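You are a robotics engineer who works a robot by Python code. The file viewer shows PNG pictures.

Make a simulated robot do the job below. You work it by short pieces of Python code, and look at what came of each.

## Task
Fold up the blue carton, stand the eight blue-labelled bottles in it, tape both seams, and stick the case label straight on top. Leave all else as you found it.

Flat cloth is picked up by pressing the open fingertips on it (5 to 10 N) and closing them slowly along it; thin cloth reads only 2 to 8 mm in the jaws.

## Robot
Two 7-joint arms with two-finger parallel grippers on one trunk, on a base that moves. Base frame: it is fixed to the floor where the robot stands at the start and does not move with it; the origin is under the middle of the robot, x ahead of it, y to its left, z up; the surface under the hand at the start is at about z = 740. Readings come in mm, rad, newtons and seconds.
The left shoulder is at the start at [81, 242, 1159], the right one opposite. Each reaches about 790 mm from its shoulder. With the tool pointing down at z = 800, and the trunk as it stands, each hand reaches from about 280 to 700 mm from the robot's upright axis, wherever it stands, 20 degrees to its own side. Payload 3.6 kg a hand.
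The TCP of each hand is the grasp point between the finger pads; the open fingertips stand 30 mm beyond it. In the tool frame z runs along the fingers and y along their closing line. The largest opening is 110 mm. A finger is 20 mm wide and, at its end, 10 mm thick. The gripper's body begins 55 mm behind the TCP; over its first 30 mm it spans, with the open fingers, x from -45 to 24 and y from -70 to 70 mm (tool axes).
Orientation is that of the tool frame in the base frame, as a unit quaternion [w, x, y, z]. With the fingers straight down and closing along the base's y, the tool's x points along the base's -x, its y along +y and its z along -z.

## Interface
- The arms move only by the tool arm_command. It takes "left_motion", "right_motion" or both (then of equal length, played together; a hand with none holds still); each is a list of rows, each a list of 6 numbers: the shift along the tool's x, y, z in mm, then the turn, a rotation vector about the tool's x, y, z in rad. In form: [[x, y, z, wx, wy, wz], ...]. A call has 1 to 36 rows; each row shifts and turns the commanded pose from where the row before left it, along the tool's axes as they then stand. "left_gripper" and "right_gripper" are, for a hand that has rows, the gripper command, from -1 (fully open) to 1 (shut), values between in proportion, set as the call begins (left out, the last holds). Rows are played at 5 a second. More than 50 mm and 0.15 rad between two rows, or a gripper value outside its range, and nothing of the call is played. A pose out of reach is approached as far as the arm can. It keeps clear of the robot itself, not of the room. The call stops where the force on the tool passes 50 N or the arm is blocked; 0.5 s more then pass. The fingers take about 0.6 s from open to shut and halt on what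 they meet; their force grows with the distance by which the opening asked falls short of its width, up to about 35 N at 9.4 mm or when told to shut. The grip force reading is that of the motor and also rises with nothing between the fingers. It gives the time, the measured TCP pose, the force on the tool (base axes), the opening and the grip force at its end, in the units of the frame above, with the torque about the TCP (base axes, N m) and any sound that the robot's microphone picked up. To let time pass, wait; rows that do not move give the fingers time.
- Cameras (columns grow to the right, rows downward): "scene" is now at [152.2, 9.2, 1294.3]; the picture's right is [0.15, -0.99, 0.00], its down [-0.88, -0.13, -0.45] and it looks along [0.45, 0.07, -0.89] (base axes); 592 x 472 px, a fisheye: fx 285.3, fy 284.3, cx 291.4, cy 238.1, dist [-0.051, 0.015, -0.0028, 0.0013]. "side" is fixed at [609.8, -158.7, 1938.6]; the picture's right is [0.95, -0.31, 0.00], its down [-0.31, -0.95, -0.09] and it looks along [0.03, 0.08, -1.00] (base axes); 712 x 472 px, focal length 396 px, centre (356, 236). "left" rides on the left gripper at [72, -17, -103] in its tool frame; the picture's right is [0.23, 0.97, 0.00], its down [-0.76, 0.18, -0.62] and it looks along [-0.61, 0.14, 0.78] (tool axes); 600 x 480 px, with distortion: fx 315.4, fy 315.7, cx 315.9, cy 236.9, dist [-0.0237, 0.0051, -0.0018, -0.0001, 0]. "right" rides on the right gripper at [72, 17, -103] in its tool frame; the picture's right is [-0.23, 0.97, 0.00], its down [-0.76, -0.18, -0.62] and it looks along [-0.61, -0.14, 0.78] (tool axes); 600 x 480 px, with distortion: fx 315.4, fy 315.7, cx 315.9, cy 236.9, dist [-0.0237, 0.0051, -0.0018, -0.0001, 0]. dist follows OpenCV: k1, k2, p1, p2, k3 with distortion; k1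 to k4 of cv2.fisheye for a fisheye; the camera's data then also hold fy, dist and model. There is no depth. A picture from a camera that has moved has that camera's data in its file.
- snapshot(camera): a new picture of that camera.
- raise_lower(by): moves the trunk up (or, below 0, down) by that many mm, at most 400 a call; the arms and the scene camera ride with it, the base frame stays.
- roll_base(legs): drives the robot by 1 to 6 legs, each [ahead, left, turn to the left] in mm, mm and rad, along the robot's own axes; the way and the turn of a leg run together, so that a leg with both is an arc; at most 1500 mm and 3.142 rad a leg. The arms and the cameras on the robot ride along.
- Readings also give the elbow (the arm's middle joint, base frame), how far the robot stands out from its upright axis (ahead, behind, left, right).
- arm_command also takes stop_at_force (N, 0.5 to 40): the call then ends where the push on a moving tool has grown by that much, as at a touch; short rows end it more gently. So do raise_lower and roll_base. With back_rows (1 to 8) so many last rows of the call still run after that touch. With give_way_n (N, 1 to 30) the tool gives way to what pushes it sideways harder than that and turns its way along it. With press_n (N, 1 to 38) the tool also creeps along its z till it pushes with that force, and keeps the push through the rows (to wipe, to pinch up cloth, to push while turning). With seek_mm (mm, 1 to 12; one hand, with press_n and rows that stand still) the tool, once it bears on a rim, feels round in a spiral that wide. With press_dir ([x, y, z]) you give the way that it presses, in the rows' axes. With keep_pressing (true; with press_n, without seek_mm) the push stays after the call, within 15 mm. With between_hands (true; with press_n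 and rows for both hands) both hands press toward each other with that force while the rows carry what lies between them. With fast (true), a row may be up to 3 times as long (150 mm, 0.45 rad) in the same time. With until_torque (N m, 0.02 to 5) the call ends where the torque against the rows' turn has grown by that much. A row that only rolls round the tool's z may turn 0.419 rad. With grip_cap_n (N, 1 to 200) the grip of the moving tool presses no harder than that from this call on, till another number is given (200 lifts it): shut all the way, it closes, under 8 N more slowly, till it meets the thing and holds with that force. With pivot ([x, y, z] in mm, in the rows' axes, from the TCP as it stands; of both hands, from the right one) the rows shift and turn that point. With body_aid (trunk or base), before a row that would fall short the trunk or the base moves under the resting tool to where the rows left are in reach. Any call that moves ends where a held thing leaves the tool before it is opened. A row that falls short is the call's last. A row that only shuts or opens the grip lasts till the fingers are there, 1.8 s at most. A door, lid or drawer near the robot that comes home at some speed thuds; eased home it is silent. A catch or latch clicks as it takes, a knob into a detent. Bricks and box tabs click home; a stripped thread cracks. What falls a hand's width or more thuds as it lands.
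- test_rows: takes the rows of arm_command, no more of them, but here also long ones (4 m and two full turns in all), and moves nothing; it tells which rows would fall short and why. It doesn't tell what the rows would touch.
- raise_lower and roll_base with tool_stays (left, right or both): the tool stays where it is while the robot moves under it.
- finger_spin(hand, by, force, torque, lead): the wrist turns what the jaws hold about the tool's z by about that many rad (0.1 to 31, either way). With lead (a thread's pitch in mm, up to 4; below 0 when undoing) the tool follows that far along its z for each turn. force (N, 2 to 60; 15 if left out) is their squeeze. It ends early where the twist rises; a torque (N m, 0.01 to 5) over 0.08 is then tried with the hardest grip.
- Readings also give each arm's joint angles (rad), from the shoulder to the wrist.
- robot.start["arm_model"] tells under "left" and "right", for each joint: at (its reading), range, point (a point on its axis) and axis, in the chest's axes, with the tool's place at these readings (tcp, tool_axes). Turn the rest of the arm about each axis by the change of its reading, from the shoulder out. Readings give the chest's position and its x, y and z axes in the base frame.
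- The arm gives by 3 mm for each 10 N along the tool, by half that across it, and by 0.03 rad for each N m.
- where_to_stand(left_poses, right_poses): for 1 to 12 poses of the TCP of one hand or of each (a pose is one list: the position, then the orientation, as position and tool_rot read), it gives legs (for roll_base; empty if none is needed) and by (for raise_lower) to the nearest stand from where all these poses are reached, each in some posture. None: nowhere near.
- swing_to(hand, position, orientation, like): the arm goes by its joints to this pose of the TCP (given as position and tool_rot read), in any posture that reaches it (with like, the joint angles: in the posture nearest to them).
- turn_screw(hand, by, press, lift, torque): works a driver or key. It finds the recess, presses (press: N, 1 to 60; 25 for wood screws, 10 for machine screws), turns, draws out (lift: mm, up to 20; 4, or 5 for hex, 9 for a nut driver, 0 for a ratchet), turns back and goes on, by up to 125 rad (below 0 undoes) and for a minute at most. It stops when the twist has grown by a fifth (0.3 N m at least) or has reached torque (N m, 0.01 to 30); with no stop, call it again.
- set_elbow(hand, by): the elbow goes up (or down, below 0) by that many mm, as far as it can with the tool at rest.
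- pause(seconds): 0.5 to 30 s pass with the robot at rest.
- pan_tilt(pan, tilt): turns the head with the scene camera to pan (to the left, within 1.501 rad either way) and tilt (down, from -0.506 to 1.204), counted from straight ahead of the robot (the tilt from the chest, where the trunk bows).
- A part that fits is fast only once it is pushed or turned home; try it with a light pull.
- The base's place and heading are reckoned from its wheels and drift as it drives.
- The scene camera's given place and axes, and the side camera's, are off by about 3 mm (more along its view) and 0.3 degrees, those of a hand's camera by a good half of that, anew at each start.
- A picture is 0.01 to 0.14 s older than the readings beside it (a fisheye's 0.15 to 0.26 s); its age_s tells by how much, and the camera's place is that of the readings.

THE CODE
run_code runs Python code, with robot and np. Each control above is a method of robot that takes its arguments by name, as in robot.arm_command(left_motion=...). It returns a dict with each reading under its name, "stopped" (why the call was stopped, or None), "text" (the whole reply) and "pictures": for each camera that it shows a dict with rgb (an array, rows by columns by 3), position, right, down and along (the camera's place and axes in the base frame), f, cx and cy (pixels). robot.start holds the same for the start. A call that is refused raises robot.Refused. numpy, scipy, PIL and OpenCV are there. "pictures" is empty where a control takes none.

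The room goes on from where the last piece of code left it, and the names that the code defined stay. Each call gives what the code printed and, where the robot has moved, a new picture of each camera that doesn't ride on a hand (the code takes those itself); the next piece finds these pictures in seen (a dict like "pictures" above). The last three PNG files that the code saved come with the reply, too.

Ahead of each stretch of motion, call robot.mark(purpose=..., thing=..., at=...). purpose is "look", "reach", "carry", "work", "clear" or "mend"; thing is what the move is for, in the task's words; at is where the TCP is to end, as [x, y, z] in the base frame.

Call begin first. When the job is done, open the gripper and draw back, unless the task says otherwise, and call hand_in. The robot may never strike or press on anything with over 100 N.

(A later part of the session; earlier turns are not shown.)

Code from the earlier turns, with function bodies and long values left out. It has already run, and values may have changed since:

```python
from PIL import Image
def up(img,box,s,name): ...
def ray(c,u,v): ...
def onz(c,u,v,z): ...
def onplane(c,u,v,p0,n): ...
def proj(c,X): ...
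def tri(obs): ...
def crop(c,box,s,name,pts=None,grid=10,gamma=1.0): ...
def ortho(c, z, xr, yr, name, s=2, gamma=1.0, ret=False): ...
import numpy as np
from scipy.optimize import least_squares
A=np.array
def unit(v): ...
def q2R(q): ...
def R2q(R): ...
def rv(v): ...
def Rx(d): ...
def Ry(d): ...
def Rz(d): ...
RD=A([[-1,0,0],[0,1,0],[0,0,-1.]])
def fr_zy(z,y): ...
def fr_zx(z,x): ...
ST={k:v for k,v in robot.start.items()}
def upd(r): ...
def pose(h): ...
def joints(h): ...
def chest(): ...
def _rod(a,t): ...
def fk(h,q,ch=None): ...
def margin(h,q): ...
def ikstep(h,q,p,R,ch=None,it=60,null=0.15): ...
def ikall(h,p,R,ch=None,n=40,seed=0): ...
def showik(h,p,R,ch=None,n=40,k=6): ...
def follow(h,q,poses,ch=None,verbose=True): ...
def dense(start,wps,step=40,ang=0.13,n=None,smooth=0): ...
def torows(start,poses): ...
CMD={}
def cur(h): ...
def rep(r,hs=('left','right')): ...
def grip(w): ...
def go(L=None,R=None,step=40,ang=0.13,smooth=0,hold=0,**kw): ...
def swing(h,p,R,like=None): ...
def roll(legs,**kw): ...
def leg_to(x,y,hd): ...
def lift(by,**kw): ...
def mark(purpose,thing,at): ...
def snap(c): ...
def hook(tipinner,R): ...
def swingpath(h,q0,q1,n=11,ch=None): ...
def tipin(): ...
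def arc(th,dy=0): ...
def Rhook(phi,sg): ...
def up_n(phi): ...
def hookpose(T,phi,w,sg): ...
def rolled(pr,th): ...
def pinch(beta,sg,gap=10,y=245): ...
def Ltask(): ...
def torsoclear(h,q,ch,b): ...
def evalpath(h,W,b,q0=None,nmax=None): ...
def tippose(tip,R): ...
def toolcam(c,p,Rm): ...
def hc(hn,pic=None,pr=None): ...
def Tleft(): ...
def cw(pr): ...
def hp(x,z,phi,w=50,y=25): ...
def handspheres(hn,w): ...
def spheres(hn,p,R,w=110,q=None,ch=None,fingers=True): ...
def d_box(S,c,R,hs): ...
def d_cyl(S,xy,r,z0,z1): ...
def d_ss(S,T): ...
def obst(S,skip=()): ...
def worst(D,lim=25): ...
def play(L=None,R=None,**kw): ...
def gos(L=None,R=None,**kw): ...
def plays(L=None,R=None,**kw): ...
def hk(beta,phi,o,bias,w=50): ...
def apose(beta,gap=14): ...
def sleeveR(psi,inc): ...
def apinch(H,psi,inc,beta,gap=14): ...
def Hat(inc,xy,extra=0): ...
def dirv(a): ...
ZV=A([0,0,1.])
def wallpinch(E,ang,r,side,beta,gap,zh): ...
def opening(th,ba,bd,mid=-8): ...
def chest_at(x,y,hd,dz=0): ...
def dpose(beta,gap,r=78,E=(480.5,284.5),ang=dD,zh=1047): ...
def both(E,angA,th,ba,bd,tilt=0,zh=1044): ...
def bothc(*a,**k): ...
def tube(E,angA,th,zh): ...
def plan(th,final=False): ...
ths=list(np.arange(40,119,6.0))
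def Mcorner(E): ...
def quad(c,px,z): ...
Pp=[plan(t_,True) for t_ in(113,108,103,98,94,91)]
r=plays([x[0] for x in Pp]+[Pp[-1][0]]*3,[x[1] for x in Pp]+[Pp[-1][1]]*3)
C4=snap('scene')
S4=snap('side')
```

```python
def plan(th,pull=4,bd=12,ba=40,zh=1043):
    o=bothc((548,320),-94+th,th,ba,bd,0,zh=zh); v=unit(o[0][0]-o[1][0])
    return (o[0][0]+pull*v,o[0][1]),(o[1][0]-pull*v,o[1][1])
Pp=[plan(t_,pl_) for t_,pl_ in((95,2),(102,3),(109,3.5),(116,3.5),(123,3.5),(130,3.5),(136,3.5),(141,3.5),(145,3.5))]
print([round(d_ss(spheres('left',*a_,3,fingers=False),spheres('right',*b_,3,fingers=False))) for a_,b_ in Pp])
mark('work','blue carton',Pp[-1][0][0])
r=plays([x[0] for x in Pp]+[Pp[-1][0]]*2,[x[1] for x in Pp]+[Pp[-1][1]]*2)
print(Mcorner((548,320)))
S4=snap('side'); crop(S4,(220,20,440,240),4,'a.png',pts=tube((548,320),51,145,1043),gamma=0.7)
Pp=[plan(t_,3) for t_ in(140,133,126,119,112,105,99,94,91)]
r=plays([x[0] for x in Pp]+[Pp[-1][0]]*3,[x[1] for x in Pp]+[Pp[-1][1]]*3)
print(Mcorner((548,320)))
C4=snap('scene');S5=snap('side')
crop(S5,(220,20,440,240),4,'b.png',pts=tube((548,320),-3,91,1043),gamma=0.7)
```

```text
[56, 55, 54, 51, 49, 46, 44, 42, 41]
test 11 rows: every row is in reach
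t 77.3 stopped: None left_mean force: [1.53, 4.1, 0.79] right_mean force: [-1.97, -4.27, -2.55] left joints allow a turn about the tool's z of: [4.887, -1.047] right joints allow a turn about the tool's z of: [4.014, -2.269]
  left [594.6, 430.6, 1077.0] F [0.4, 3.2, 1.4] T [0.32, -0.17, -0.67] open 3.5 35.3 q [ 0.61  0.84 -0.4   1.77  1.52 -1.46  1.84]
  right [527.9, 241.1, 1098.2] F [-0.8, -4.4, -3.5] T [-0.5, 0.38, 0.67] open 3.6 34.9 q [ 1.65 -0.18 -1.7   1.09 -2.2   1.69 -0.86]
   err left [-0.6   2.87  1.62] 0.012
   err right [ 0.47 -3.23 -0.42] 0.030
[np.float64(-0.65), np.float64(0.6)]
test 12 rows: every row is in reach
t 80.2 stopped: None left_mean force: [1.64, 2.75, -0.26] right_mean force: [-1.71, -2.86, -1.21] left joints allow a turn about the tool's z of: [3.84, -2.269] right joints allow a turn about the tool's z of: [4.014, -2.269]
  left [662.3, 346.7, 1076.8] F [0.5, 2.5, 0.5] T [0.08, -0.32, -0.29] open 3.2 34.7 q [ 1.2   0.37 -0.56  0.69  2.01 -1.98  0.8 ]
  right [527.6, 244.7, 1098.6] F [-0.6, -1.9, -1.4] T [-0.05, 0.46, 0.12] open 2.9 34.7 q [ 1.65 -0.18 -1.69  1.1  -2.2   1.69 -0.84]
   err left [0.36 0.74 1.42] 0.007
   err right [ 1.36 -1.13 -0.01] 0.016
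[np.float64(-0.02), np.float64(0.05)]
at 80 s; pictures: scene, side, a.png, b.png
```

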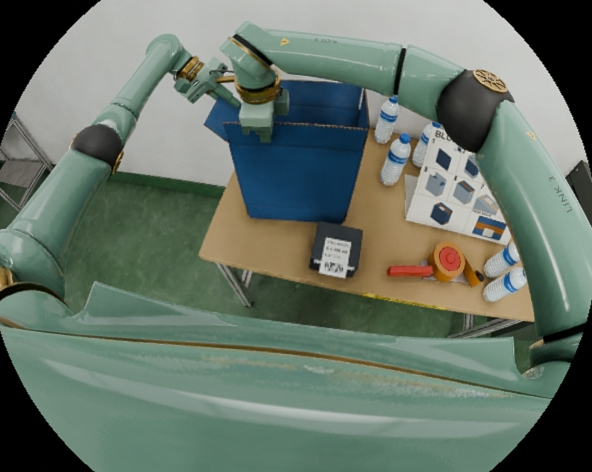

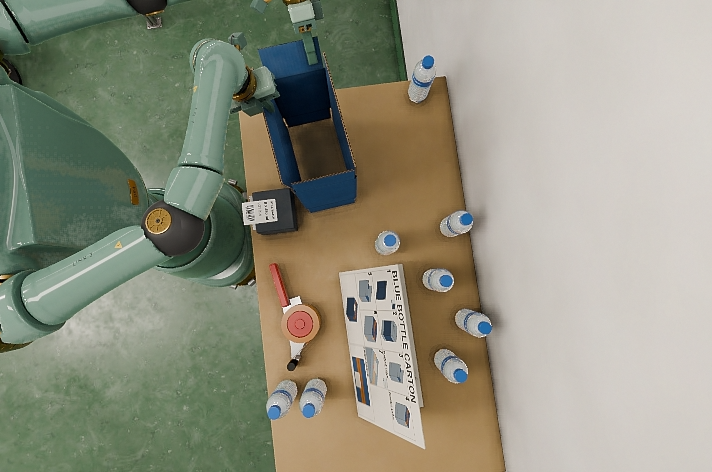

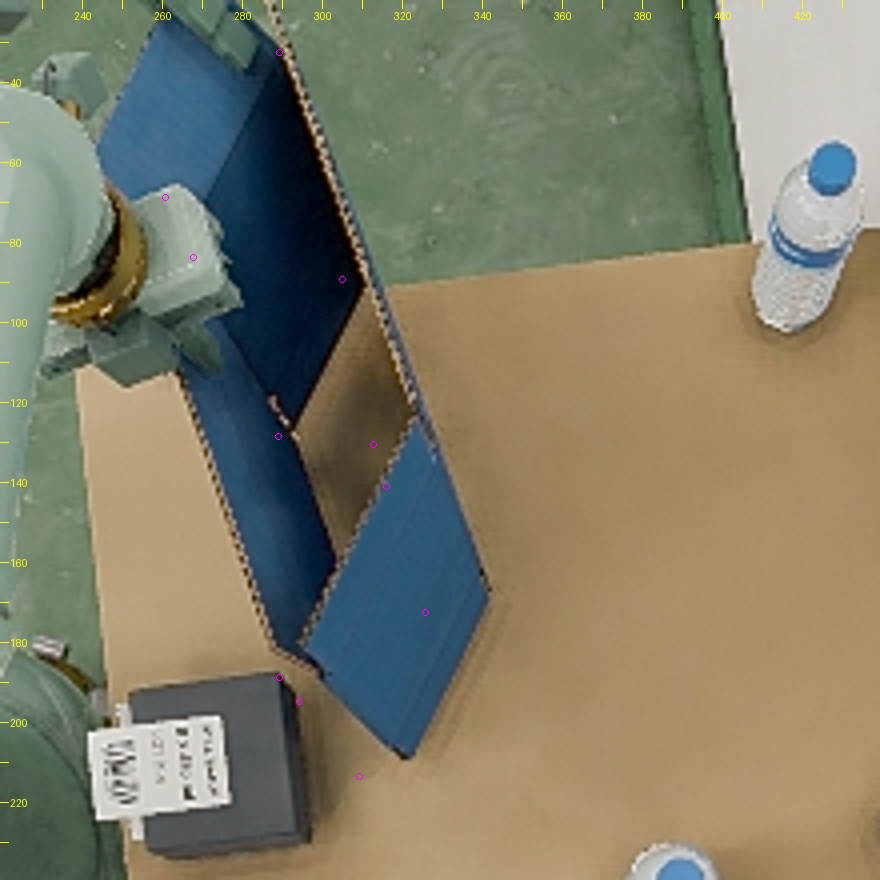

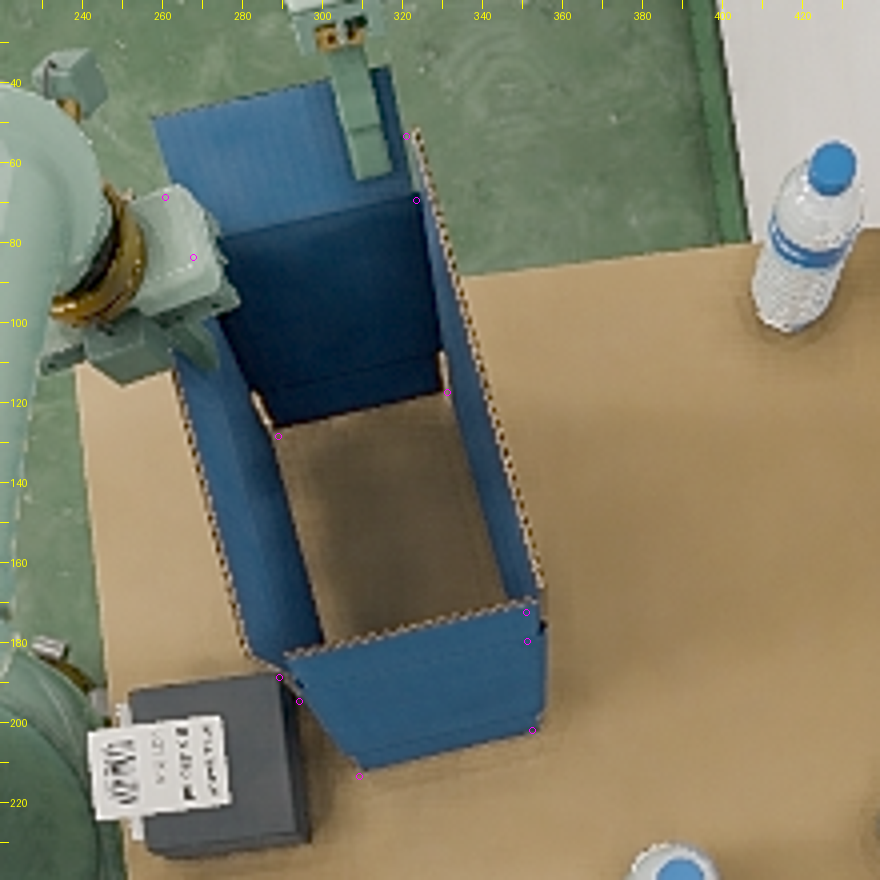

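```python
Pp=[plan(91.5,4.5,bd=12-9*f,zh=1043-14*f) for f in(0.25,0.5,0.7,0.85,1.0)]
mark('carry','blue carton',Pp[-1][0][0])
r=plays([x[0] for x in Pp]+[Pp[-1][0]]*2,[x[1] for x in Pp]+[Pp[-1][1]]*2)
```

```text
test 7 rows: every row is in reach
t 81.7 stopped: None left_mean force: [0.85, 2.7, 13.66] right_mean force: [-0.38, -4.51, 11.39] left joints allow a turn about the tool's z of: [3.84, -2.269] right joints allow a turn about the tool's z of: [4.189, -1.92]
  left [660.8, 346.9, 1070.0] F [1.6, 1.9, 13.8] T [-0.29, -0.2, -0.38] open 3.2 34.8 q [ 1.19  0.37 -0.55  0.67  2.01 -1.96  0.76]
  right [533.6, 241.6, 1091.3] F [-0.8, -4.4, 11.0] T [0.09, 0.07, 0.05] open 2.9 34.9 q [ 1.62 -0.25 -1.68  0.86 -2.09  1.75 -1.04]
   err left [-2.01 -1.05  8.88] 0.021
   err right [ 0.14 -2.63  5.08] 0.011
at 82 s; pictures: scene, side
```

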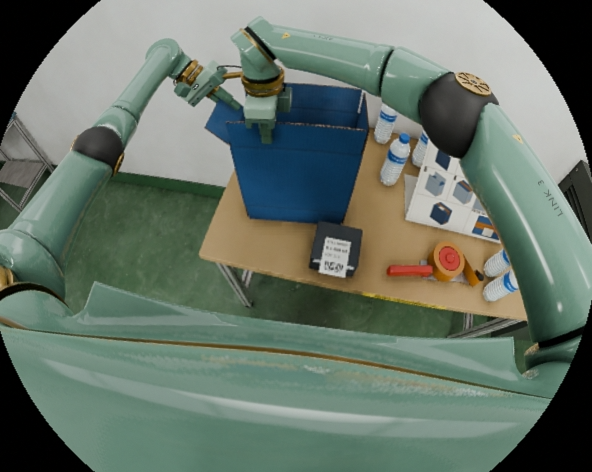

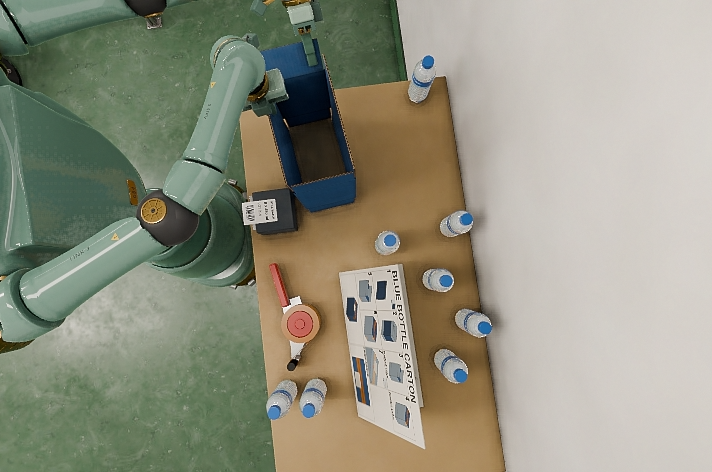

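```python
l_,r_=plan(91.5,4.5,bd=3,zh=1035)
mark('clear','blue carton',r_[0]+[0,0,85])
play([l_,l_],[r_,r_],quiet=True)
RW=Rz(-4)@Rx(15)@RD
r=gos(R=[(r_[0]+[-2,0,6],r_[1]),(r_[0]-r_[1][:,2]*75,r_[1]),(A([500,100,1185.]),Rz(-40)@Rx(8)@RD),(A([480,10,1170.]),RW)],rg=grip(24),step=30,smooth=25)
rep(r,('left',))
mark('reach','blue carton',pose('left')[0])
pl=pose('left')
r=roll([leg_to(120,185,-0.07)],tool_stays='left')
print(pose('left')[0]-pl[0])
C5=snap('scene');S5=snap('side')
crop(S5,(220,20,440,240),4,'b.png',pts=tube((548,320),-3,91,1036),gamma=0.7)
crop(C5,(180,60,420,300),4,'a.png',pts=tube((548,320),-3,91,1036),gamma=0.7)
```

```text
test 15 rows: every row is in reach
t 86.0 stopped: None right joints allow a turn about the tool's z of: [6.109, -0.349]
  right [481.1, 9.3, 1167.9] F [0.6, 0.5, 0.2] T [0.01, -0.03, 0.03] open 23.9 0.1 q [ 1.76  0.67 -1.63  1.72 -1.8   1.62 -2.62]
   err right [ 1.1 -0.7 -2.1] 0.007
t 86.0 stopped: None right joints allow a turn about the tool's z of: [6.109, -0.349]
  left [661.9, 348.9, 1070.6] F [-0.5, -0.1, 3.6] T [-0.11, -0.12, -0.07] open 2.9 34.9 q [ 1.18  0.37 -0.56  0.67  2.   -1.95  0.77]
t 88.8 stopped: None
  left [663.4, 348.8, 1069.8] F [-1.1, -0.6, 6.2] T [-0.2, -0.11, -0.05] open 2.9 35.3 q [ 0.87  0.57 -0.56  1.39  2.09 -1.91  1.12]
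  right [582.0, 29.6, 1168.8] F [-0.6, -0.7, 0.8] T [0.02, 0.02, 0.0] open 23.9 0.1 q [ 1.77  0.67 -1.63  1.72 -1.8   1.62 -2.62]
  base [126.4, 190.9, -0.067]
[ 1.5 -0.1 -0.8]
at 89 s; pictures: scene, side, b.png, a.png
```

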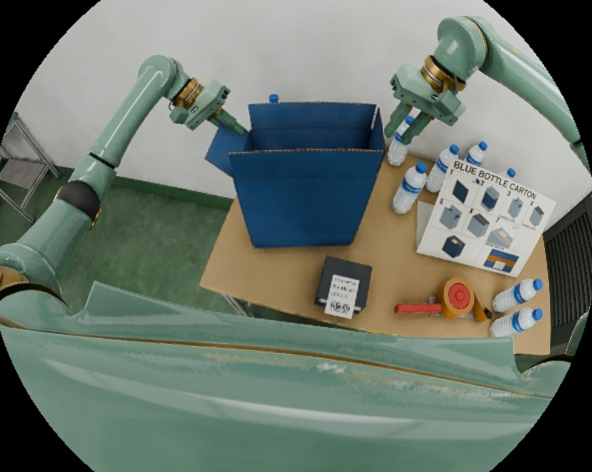

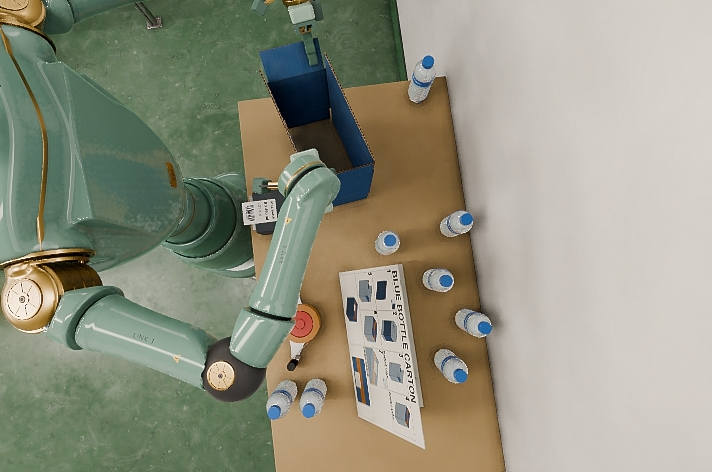

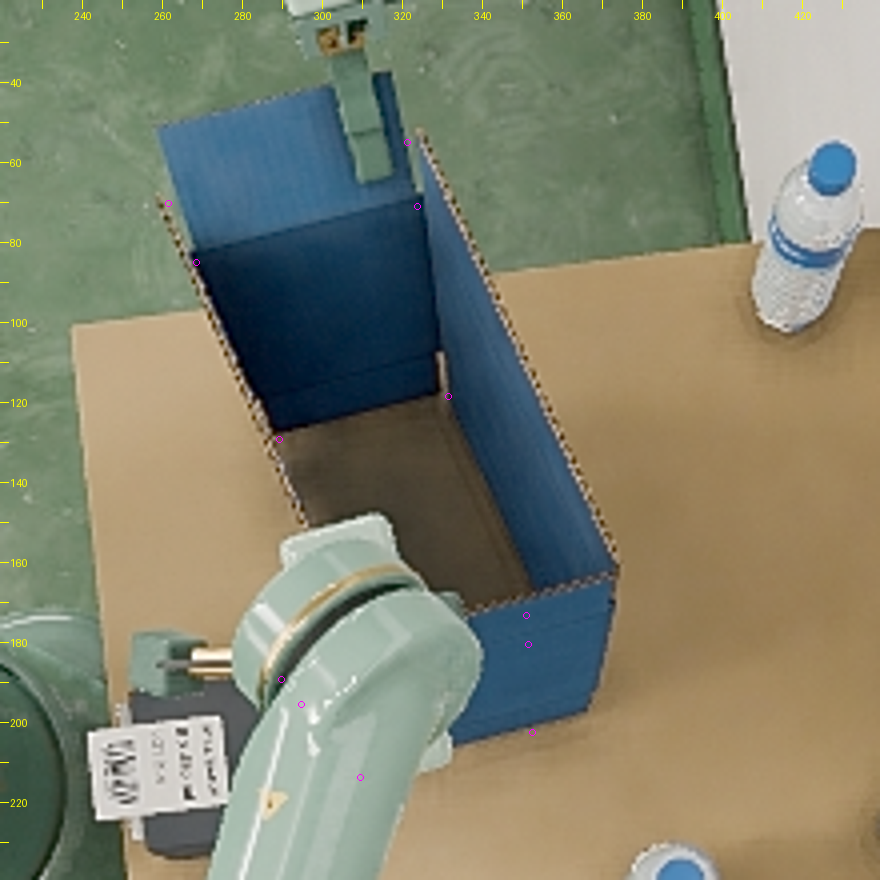

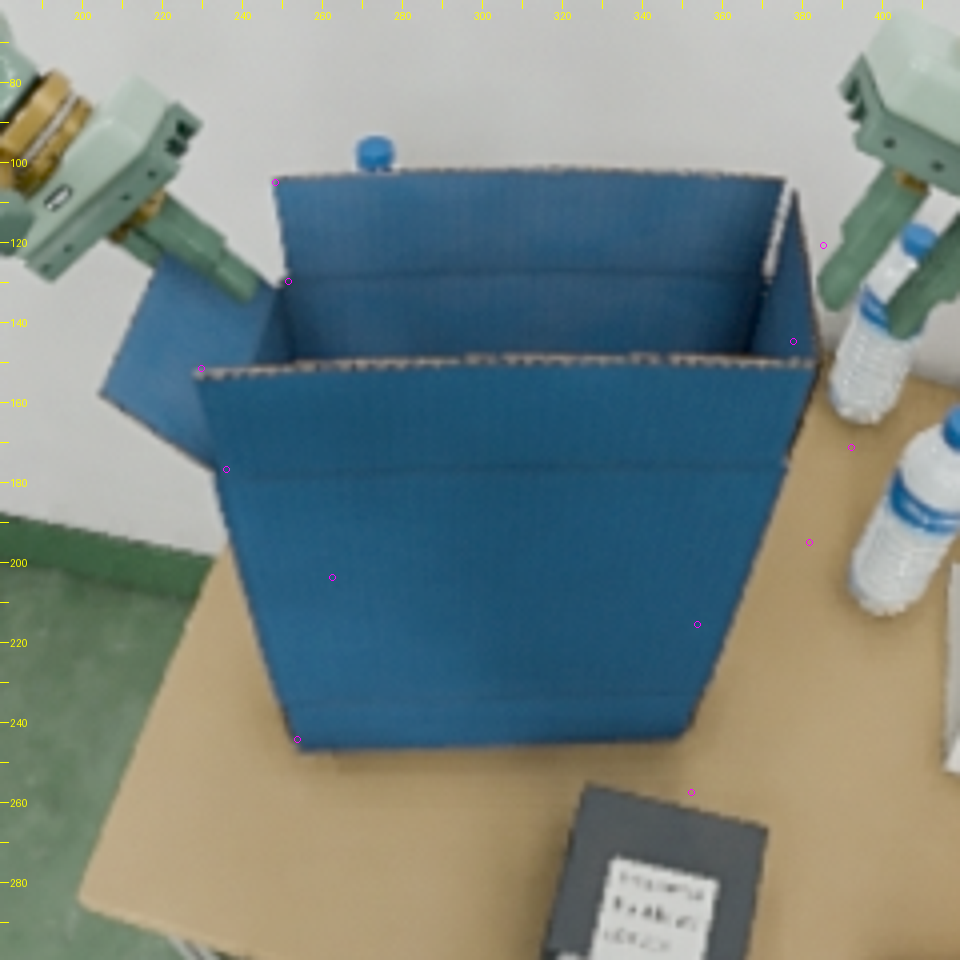

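```python
pts={'d left':((259,68.5),(228.5,152.5)),'b left':((324,52),(248.5,104)),'b right':((374,160.5),(375,104)),'a crease far':((324.5,68.5),(250,130.5))}
for k,(a_,b_) in pts.items(): print(k,tri([(S5,*a_),(C5,*b_)]))
print('d right',onz(C5,383,150,1109),'bottom',onz(C5,254,247,740),onz(C5,350,244.5,740),'side bottom',onz(S5,366,197,740),onz(S5,288,127.5,740),onz(S5,329,117.5,740))
print('a crease',onz(S5,267,82,1036),onz(S5,324.5,68.5,1036))
pl,Rl=pose('left'); Hn=pl+44*Rl[:,2]; ax=-Rl[:,0]; print('hinge',Hn,ax,Rl[:,2])
def abend(d): Q=rv(ax*np.radians(d)); return Hn+[0,0,1.0]+Q@(pl-Hn),Q@Rl
print(abend(30)[1][:,2])
Lp=[abend(d) for d in np.arange(7,69,7.5)]
play(L=Lp,test=True)
```

```text
d left (array([ 543.86,  322.54, 1111.08]), [1.5, 1.5])
b left (array([ 690.19,  316.15, 1107.05]), [2.3, 2.3])
b right (array([ 719.64,   54.33, 1107.1 ]), [1.0, 1.0])
a crease far (array([ 686.04,  319.  , 1034.78]), [1.5, 1.5])
d right [ 576.29   59.24 1109.  ] bottom [542.52 319.32 740.  ] [570.85  54.18 740.  ] side bottom [708.4   45.95 740.  ] [545.3 329.4 740. ] [676.56 320.6  740.  ]
a crease [ 546.51  330.29 1036.  ] [ 686.27  320.05 1036.  ]
hinge [ 662.45  320.24 1036.34] [ 1.   -0.03 -0.  ] [-0.02 -0.65 -0.76]
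[-0.01 -0.18 -0.98]
test 9 rows: every row is in reach
at 89 s; pictures: scene, side
```

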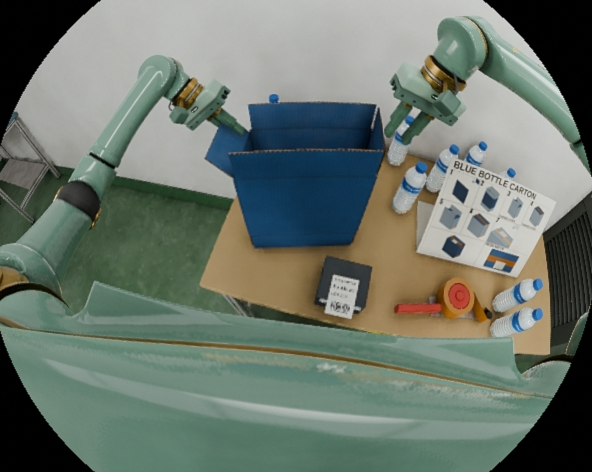

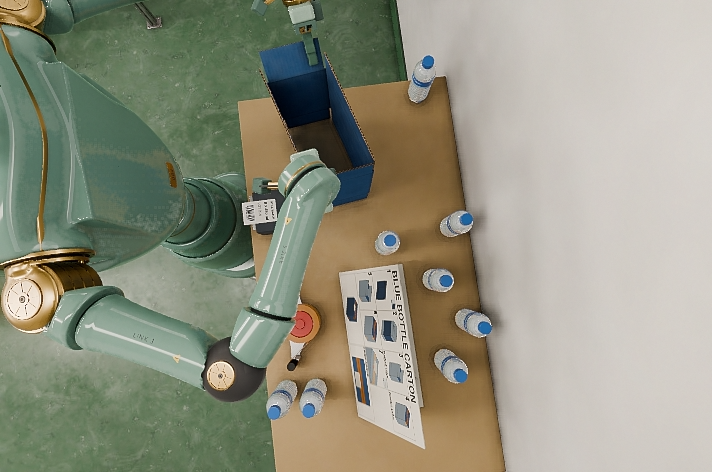

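```python
Lp=[abend(d) for d in np.arange(7,64,7)]
mark('work','blue carton',Lp[-1][0])
r=play(L=Lp+[Lp[-1]]*2)
p,Rm=pose('left'); print('hinge moment',(A(ST['left_torque'])+np.cross((p-Hn)/1000,r['left_mean force']))@ax)
e=Lp[-1]; Rv=abend(45)[1]
mark('clear','blue carton',Hn+[-45,45,130])
RLs=Rz(-3.5)@Rx(-15)@RD
r=gos(L=[(e[0]-e[1][:,2]*5,e[1]),(Hn+[0,-10,125],Rv),(Hn+[-50,45,125],RLs)],lg=grip(40),step=25,smooth=15)
C5=snap('scene');S5=snap('side');L8=hc('left');R9=hc('right')
crop(S5,(220,20,440,240),4,'b.png',gamma=0.7)
crop(C5,(180,60,420,300),4,'a.png',gamma=0.7)
im=Image.new('RGB',(1200,480)); im.paste(Image.fromarray(L8['rgb']),(0,0)); im.paste(Image.fromarray(R9['rgb']),(600,0)); im.save('c.png')
```

```text
t 91.2 stopped: None left_mean force: [-0.41, -0.32, -0.78] right_mean force: [-0.22, -0.05, -0.32] left joints allow a turn about the tool's z of: [5.061, -1.571]
  left [660.8, 302.1, 1077.5] F [-0.4, -0.3, -0.3] T [-0.06, -0.02, 0.01] open 2.9 35.1 q [ 1.42  0.27 -1.42  1.25  2.11 -2.49  1.93]
   err left [-1.14 -1.31 -0.49] 0.004
hinge moment -0.031430737712050495
test 7 rows: every row is in reach
t 93.0 stopped: None left joints allow a turn about the tool's z of: [5.061, -1.571]
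  left [612.1, 363.9, 1163.4] F [-0.1, 0.3, -0.3] T [0.04, 0.02, 0.03] open 39.8 0.0 q [ 1.28  0.76 -0.96  1.71  2.31 -2.19  1.66]
   err left [-0.35 -1.34  2.06] 0.005
at 93 s; pictures: scene, side, b.png, a.png, c.png
```

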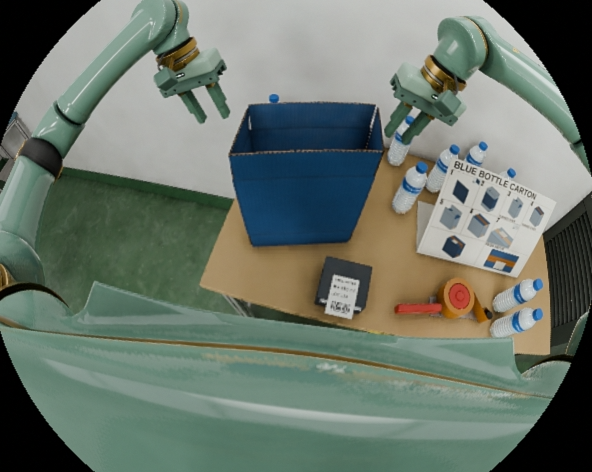

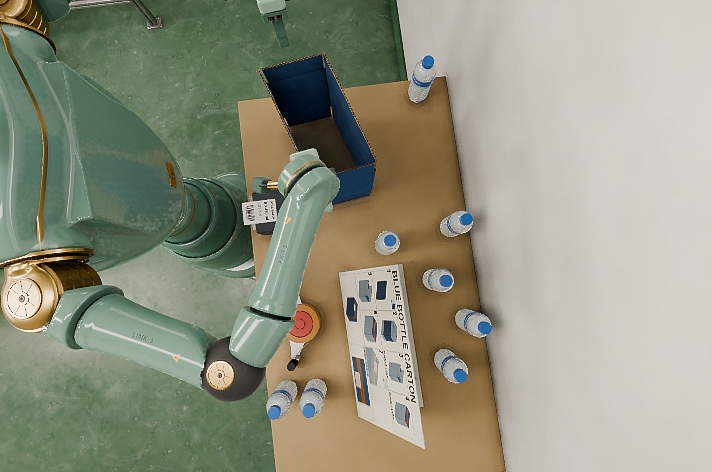

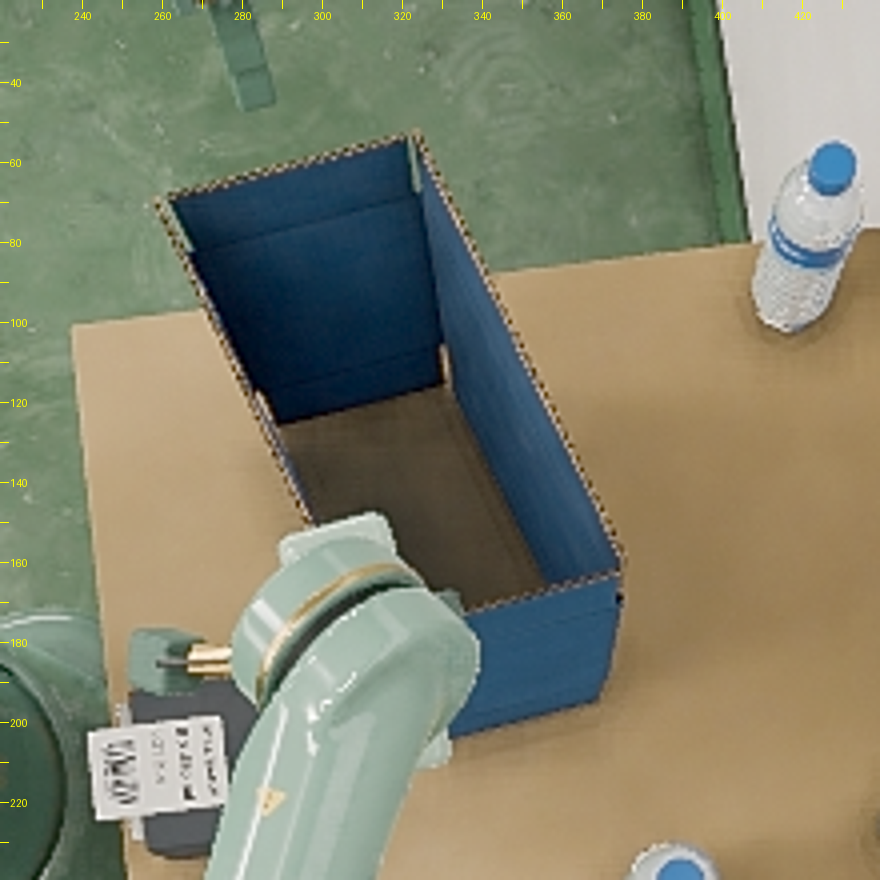

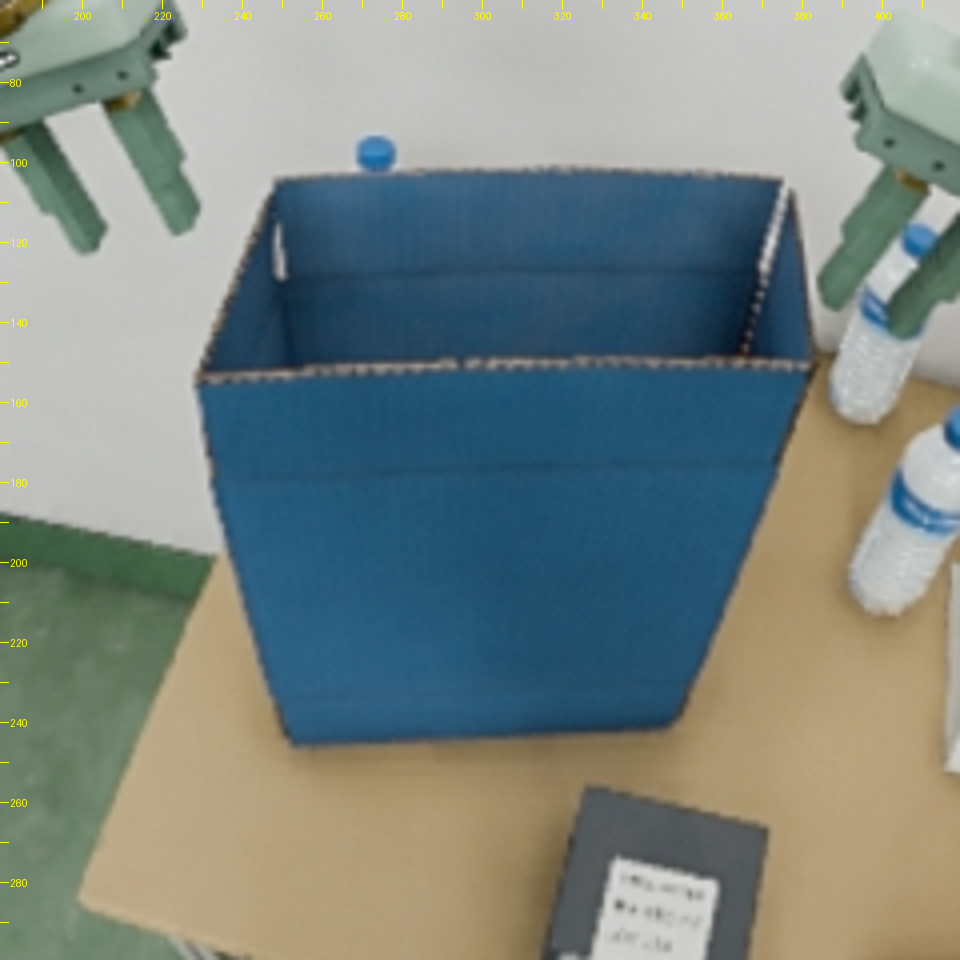

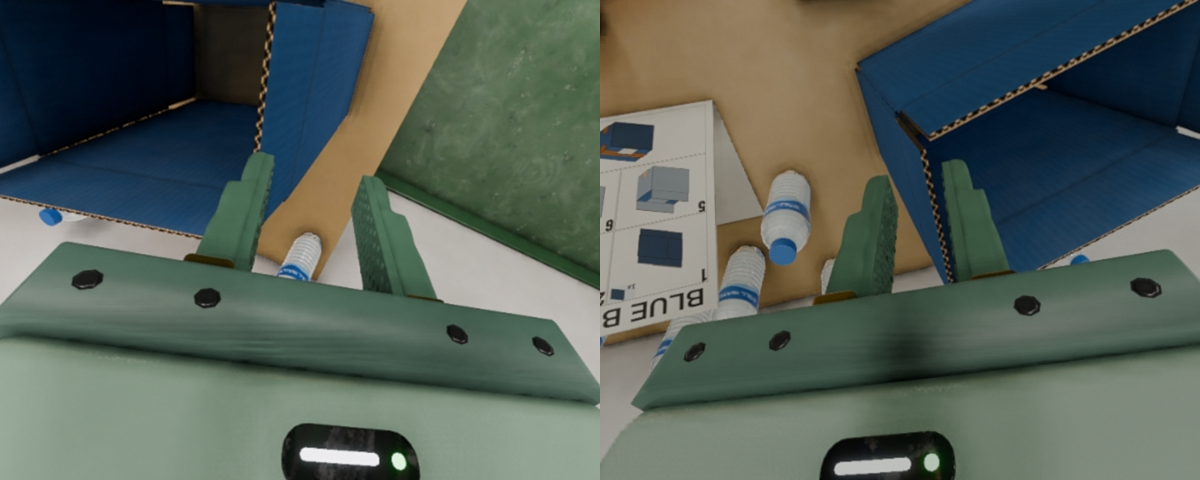

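```python
def fitpts(obs,model,x0,show=True):
    def f(x):
        M=model(x); return np.concatenate([(proj(c,M[k])[0]-A(uv))*w for k,c,uv,w in obs])
    o=least_squares(f,A(x0,float))
    if show: print(o.x.round(1),'res',np.abs(o.fun).max().round(1))
    return o.x
def tubemodel(x):
    E=A([x[0],x[1],0]); ua=dirv(x[2]); ud=dirv(x[3]); W_,L_=x[4],x[5]
    c=dict(AD=E,AB=E+W_*ua,CD=E+L_*ud,BC=E+W_*ua+L_*ud); M={}
    for k,v in c.items(): M[k+'0']=v+[0,0,740]; M[k+'1']=v+[0,0,1039]; M[k+'2']=v+[0,0,1109]
    return M
obs=[('AD0',C5,(252,245.5),1),('CD0',C5,(348,241.5),1),('AD1',C5,(232,179.5),1),('CD1',C5,(374,175),1),('AB2',C5,(248,104.5),1),('BC2',C5,(376,104),1),
('AD1',S5,(266,83),1),('AB2',S5,(324.5,52),1),('BC2',S5,(375.5,160),1),('BC0',S5,(369.5,194),1),('CD0',R9,(257,68),0.7),('CD1',R9,(297,114),0.5)]
xt=fitpts(obs,tubemodel,[545,325,-4,-84,140,275])
crop(R9,(220,0,600,300),3,'a.png',pts=list(tubemodel(xt).values()),gamma=0.7)
crop(L8,(0,0,400,280),3,'b.png',pts=list(tubemodel(xt).values()),gamma=0.7)
```

```text
[544.1 324.6  -2.3 -82.7 144.5 270.8] res 3.2
at 93 s; pictures: a.png, b.png
```

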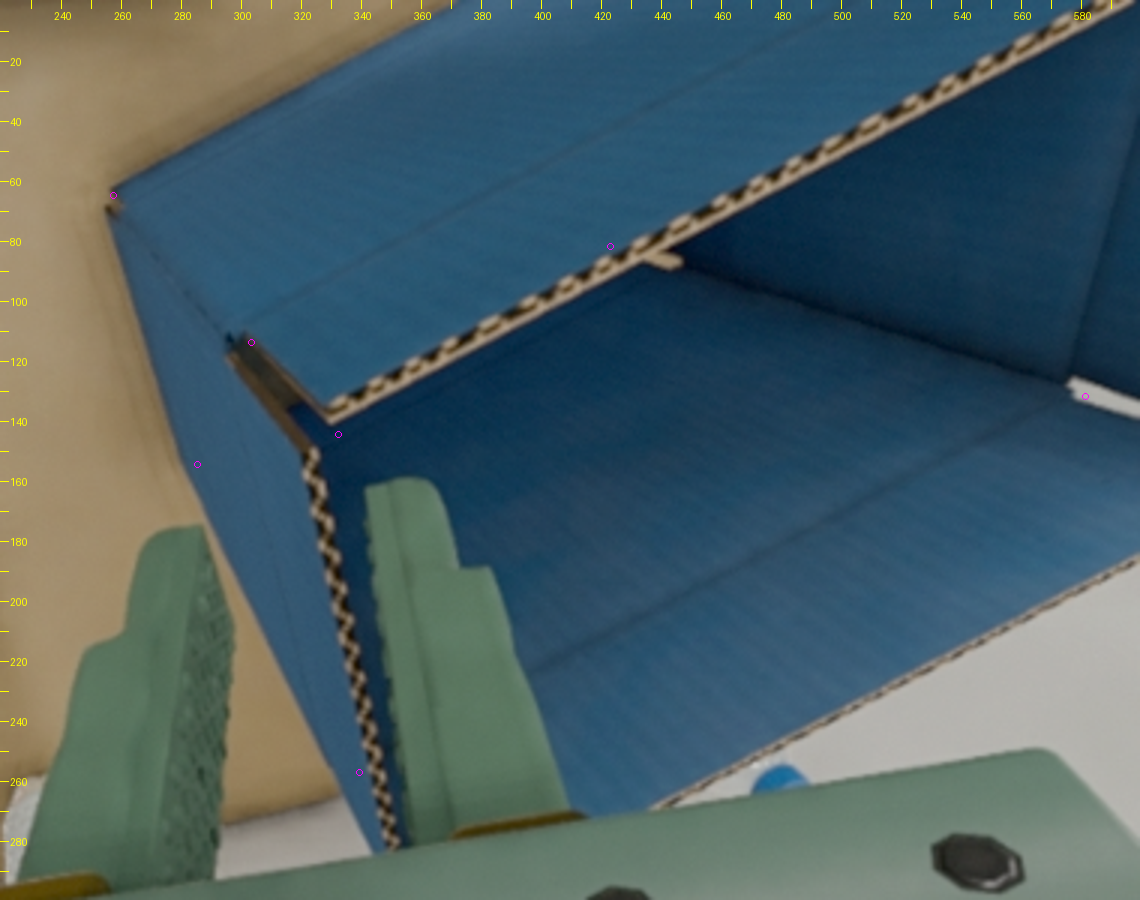

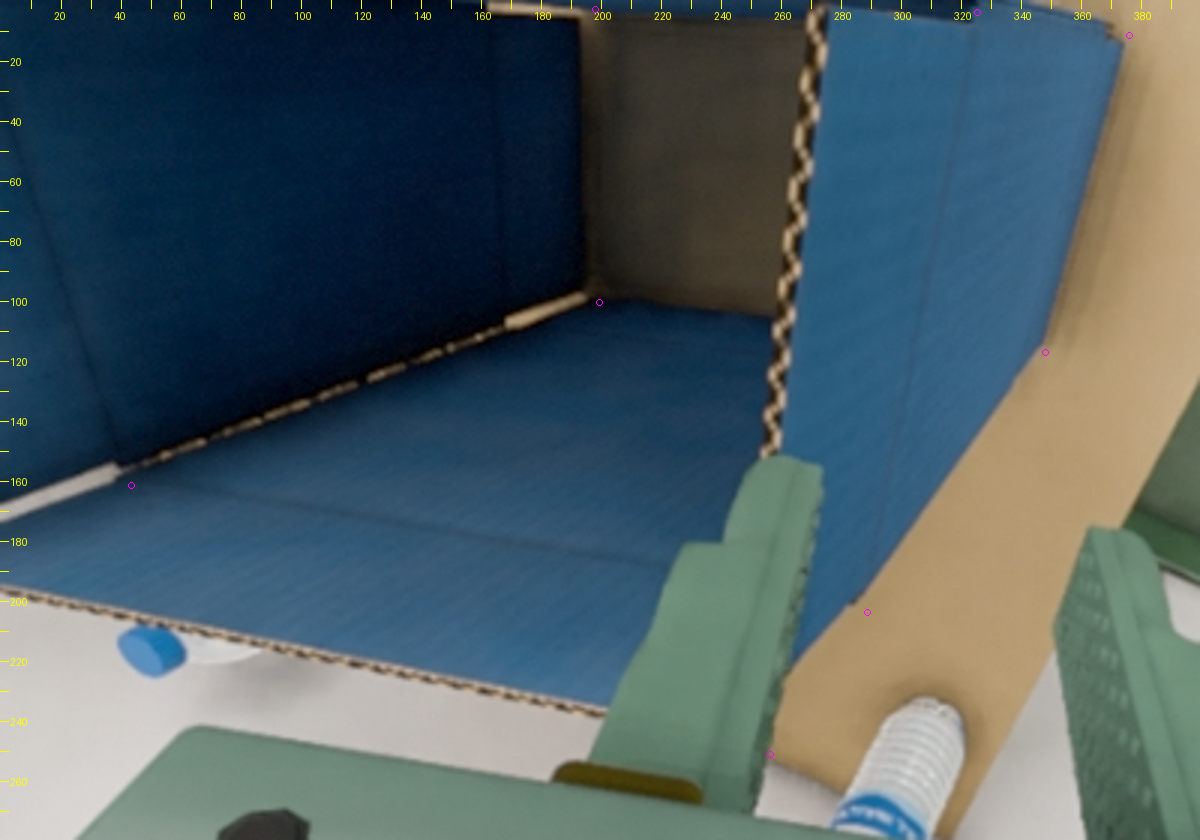

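```python
obs=[('BC1',L8,(38,157),1),('BC0',L8,(195,99),1),('CD0',L8,(193,3),1),('AB1',L8,(285,200),1),('AB0',L8,(255,250),1),('AD0',L8,(372,11),1),
('CD0',R9,(256,66),1),('CD1',R9,(298,113),1),('CD2',R9,(326,144),0.5),('AB1',R9,(576,127),1),('AB0',R9,(447,88),1),('BC0',R9,(280,152),1)]
xt=fitpts(obs,tubemodel,xt)
E_=A([xt[0],xt[1],0]); ua=dirv(xt[2]); ud=dirv(xt[3]); Wd,Ln=xt[4],xt[5]
cen=E_+Wd/2*ua+Ln/2*ud; print('centre',cen)
nin=dirv(xt[2]-90)   # inward normal of wall A
def pushpose(hinge,nin,beta,rho,R,clear=0,rt=10):
    b=np.radians(beta); u=nin*np.sin(b)+ZV*np.cos(b); no=-nin*np.cos(b)+ZV*np.sin(b)
    c=hinge+rho*u+(rt+2+clear)*no     # centre of the fingertip
    return c-(30-8)*R[:,2],R
ym=(xt[2]+xt[3]+90)/2
RA=Rz(ym)@Rx(-15)@RD; RC=Rz(ym)@Rx(15)@RD
def shortpair(beta,rho,clear=0,f=0):
    # f: 0 as it stands (skewed), 1 squared about its centre
    n_=dirv(xt[2]-90+(ym-xt[2])*f); u_=dirv(xt[3]+(ym-90-xt[3])*f); s_=dirv(ym)
    hA=cen-u_*(Ln/2-1)+[0,0,1036]-8*s_; hC=cen+u_*(Ln/2-1)+[0,0,1036]-8*s_
    return pushpose(hA,n_,beta,rho,RA,clear),pushpose(hC,-n_,beta,rho,RC,clear)
bs=[0,8,16,24,32,40,48,56,64,72,80,88,96,104,112,120]
Pp=[shortpair(b_,52-6*b_/120,0,np.interp(b_,[20,80],[0,0.8])) for b_ in bs]
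pre=shortpair(0,54,12)
print(pre[0][0],pre[1][0],Pp[-1][0][0],Pp[-1][1][0],ym)
print([round(d_ss(spheres('left',*a_,0),spheres('right',*b_,0))) for a_,b_ in Pp])
Lw=[(pre[0][0]+[0,8,45],RA),pre[0]];Rw_=[(pre[1][0]+[0,-8,45],RC),pre[1]]
play(Lw+[x[0] for x in Pp],Rw_+[x[1] for x in Pp],test=True)
```

```text
[563.2 322.5  -4.  -87.7 156.4 271.1] res 115.7
centre [646.68 181.58   0.  ]
[ 634.97  345.78 1111.25] [ 642.4    17.61 1111.25] [ 638.07  276.13 1044.64] [ 639.3    87.27 1044.64] -0.8408395458785165
[220, 206, 191, 177, 163, 151, 139, 128, 119, 112, 106, 102, 100, 100, 101, 105]
test 18 rows: every row is in reach
at 93 s; pictures: scene, side
```

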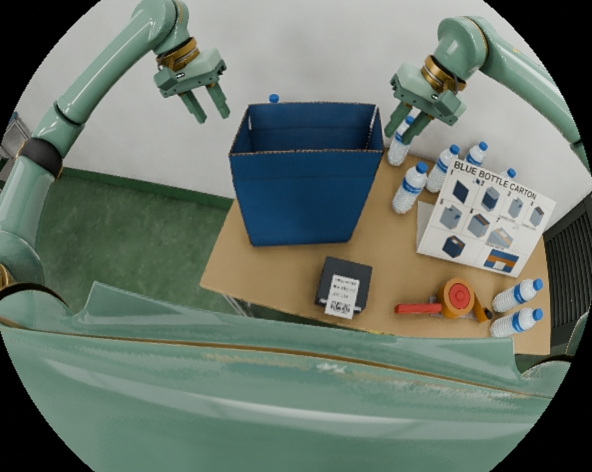

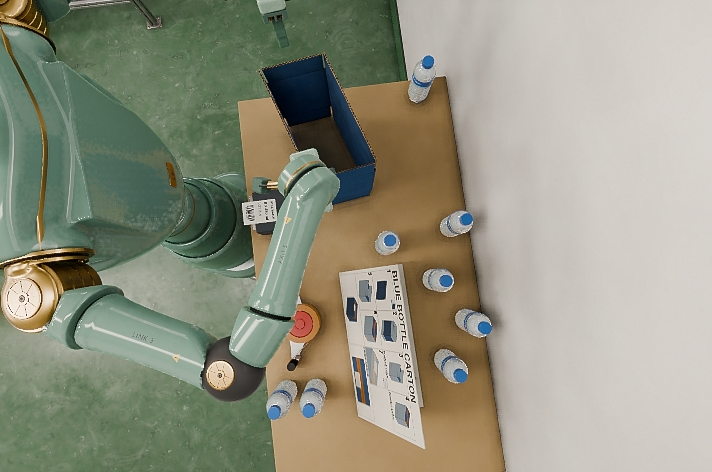

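```python
obs=[('BC1',L8,(38,157),1),('BC0',L8,(195,99),1),('CD0',L8,(193,3),1),('AB1',L8,(285,200),1),('AB0',L8,(346,115),1),('AD0',L8,(372,11),1),
('CD0',R9,(256,66),1),('CD1',R9,(298,113),1),('CD2',R9,(326,144),0.5),('AB1',R9,(576,127),1),('AB0',R9,(447,88),1),('BC0',R9,(280,152),1)]
xt=fitpts(obs,tubemodel,[545,325,-4,-84,140,275])
M=tubemodel(xt); print([(k,(proj(c,M[k])[0]-uv).round(1).tolist()) for k,c,uv,w in obs])
E_=A([xt[0],xt[1],0]); ua=dirv(xt[2]); ud=dirv(xt[3]); Wd,Ln=xt[4],xt[5]
cen=E_+Wd/2*ua+Ln/2*ud; print('centre',cen)
ym=(xt[2]+xt[3]+90)/2
RA=Rz(ym)@Rx(-15)@RD; RC=Rz(ym)@Rx(15)@RD
Pp=[shortpair(b_,52-6*b_/120,0,np.interp(b_,[20,80],[0,0.8])) for b_ in bs]
pre=shortpair(0,54,12)
print(pre[0][0],pre[1][0],Pp[-1][0][0],Pp[-1][1][0],ym)
Lw=[(pre[0][0]+[0,8,45],RA),pre[0]];Rw_=[(pre[1][0]+[0,-8,45],RC),pre[1]]
play(Lw+[x[0] for x in Pp],Rw_+[x[1] for x in Pp],test=True)
```

```text
[545.4 323.7  -2.2 -83.3 141.8 274.1] res 24.3
[('BC1', [0.8, 0.1]), ('BC0', [2.0, -1.4]), ('CD0', [2.1, -1.7]), ('AB1', [3.3, 2.2]), ('AB0', [2.0, 1.2]), ('AD0', [3.2, 1.4]), ('CD0', [-1.6, -0.9]), ('CD1', [-0.9, 1.3]), ('CD2', [-1.8, 1.4]), ('AB1', [5.1, 3.7]), ('AB0', [-24.3, -6.9]), ('BC0', [2.3, 1.1])]
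centre [632.29 184.93   0.  ]
[ 609.04  349.42 1111.25] [ 639.56   19.8  1111.25] [ 617.66  280.34 1044.64] [ 630.94   88.88 1044.64] 2.2864804385398827
test 18 rows: every row is in reach
at 93 s; pictures: scene, side
```

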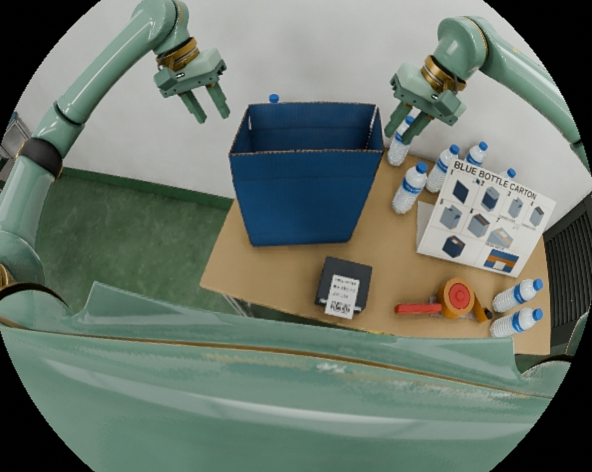

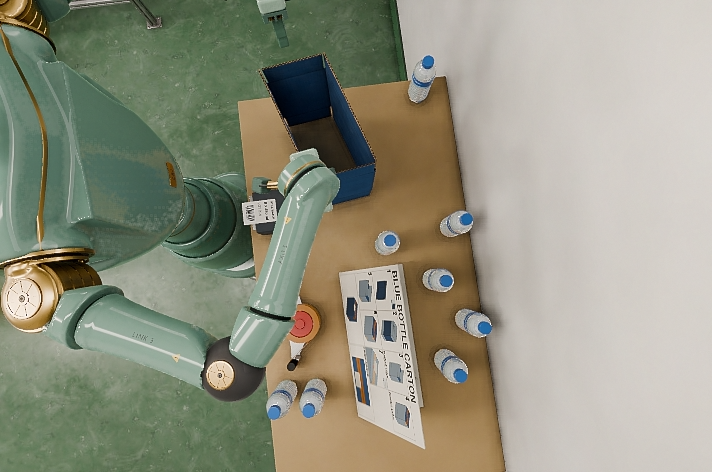

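```python
del obs[10]
xt=fitpts(obs,tubemodel,xt)
E_=A([xt[0],xt[1],0]); ua=dirv(xt[2]); ud=dirv(xt[3]); Wd,Ln=xt[4],xt[5]
cen=E_+Wd/2*ua+Ln/2*ud; ym=(xt[2]+xt[3]+90)/2+1.5
RA=Rz(ym)@Rx(-15)@RD; RC=Rz(ym)@Rx(15)@RD
Pp=[shortpair(b_,52-6*b_/120,0,np.interp(b_,[20,80],[0,0.8])) for b_ in bs]
pre=shortpair(0,54,12)
CMD.clear()
mark('reach','blue carton',pre[1][0])
go([(pre[0][0]+[0,8,40],RA),pre[0]],[(pre[1][0]+[0,-8,40],RC),pre[1]],step=22,smooth=10,lg=1,rg=1,quiet=True)
mark('work','blue carton',Pp[-1][1][0])
r=play([x[0] for x in Pp[:9]],[x[1] for x in Pp[:9]])
L8=hc('left');R9=hc('right')
im=Image.new('RGB',(1200,480)); im.paste(Image.fromarray(L8['rgb']),(0,0)); im.paste(Image.fromarray(R9['rgb']),(600,0)); im.save('c.png')
crop(snap('scene'),(180,40,420,280),4,'a.png',gamma=0.7)
```

```text
[543.8 320.9  -2.7 -82.8 141.1 271.1] res 3.0
t 96.8 stopped: None left joints allow a turn about the tool's z of: [5.061, -1.396] right joints allow a turn about the tool's z of: [6.109, -0.175]
  left [611.3, 285.9, 1089.8] F [-0.3, 5.2, 2.1] T [0.1, 0.05, 0.0] open 0.0 26.6 q [ 1.13  0.56 -0.99  1.7   1.98 -2.04  1.79]
  right [635.3, 79.8, 1089.6] F [1.6, -4.1, 1.9] T [-0.09, -0.07, 0.01] open 0.0 26.8 q [ 1.62  0.41 -1.68  1.38 -1.82  1.51 -2.78]
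   err left [-0.26  2.29  0.37] 0.006
   err right [ 0.2  -1.6   0.17] 0.008
at 97 s; pictures: scene, side, c.png, a.png
```

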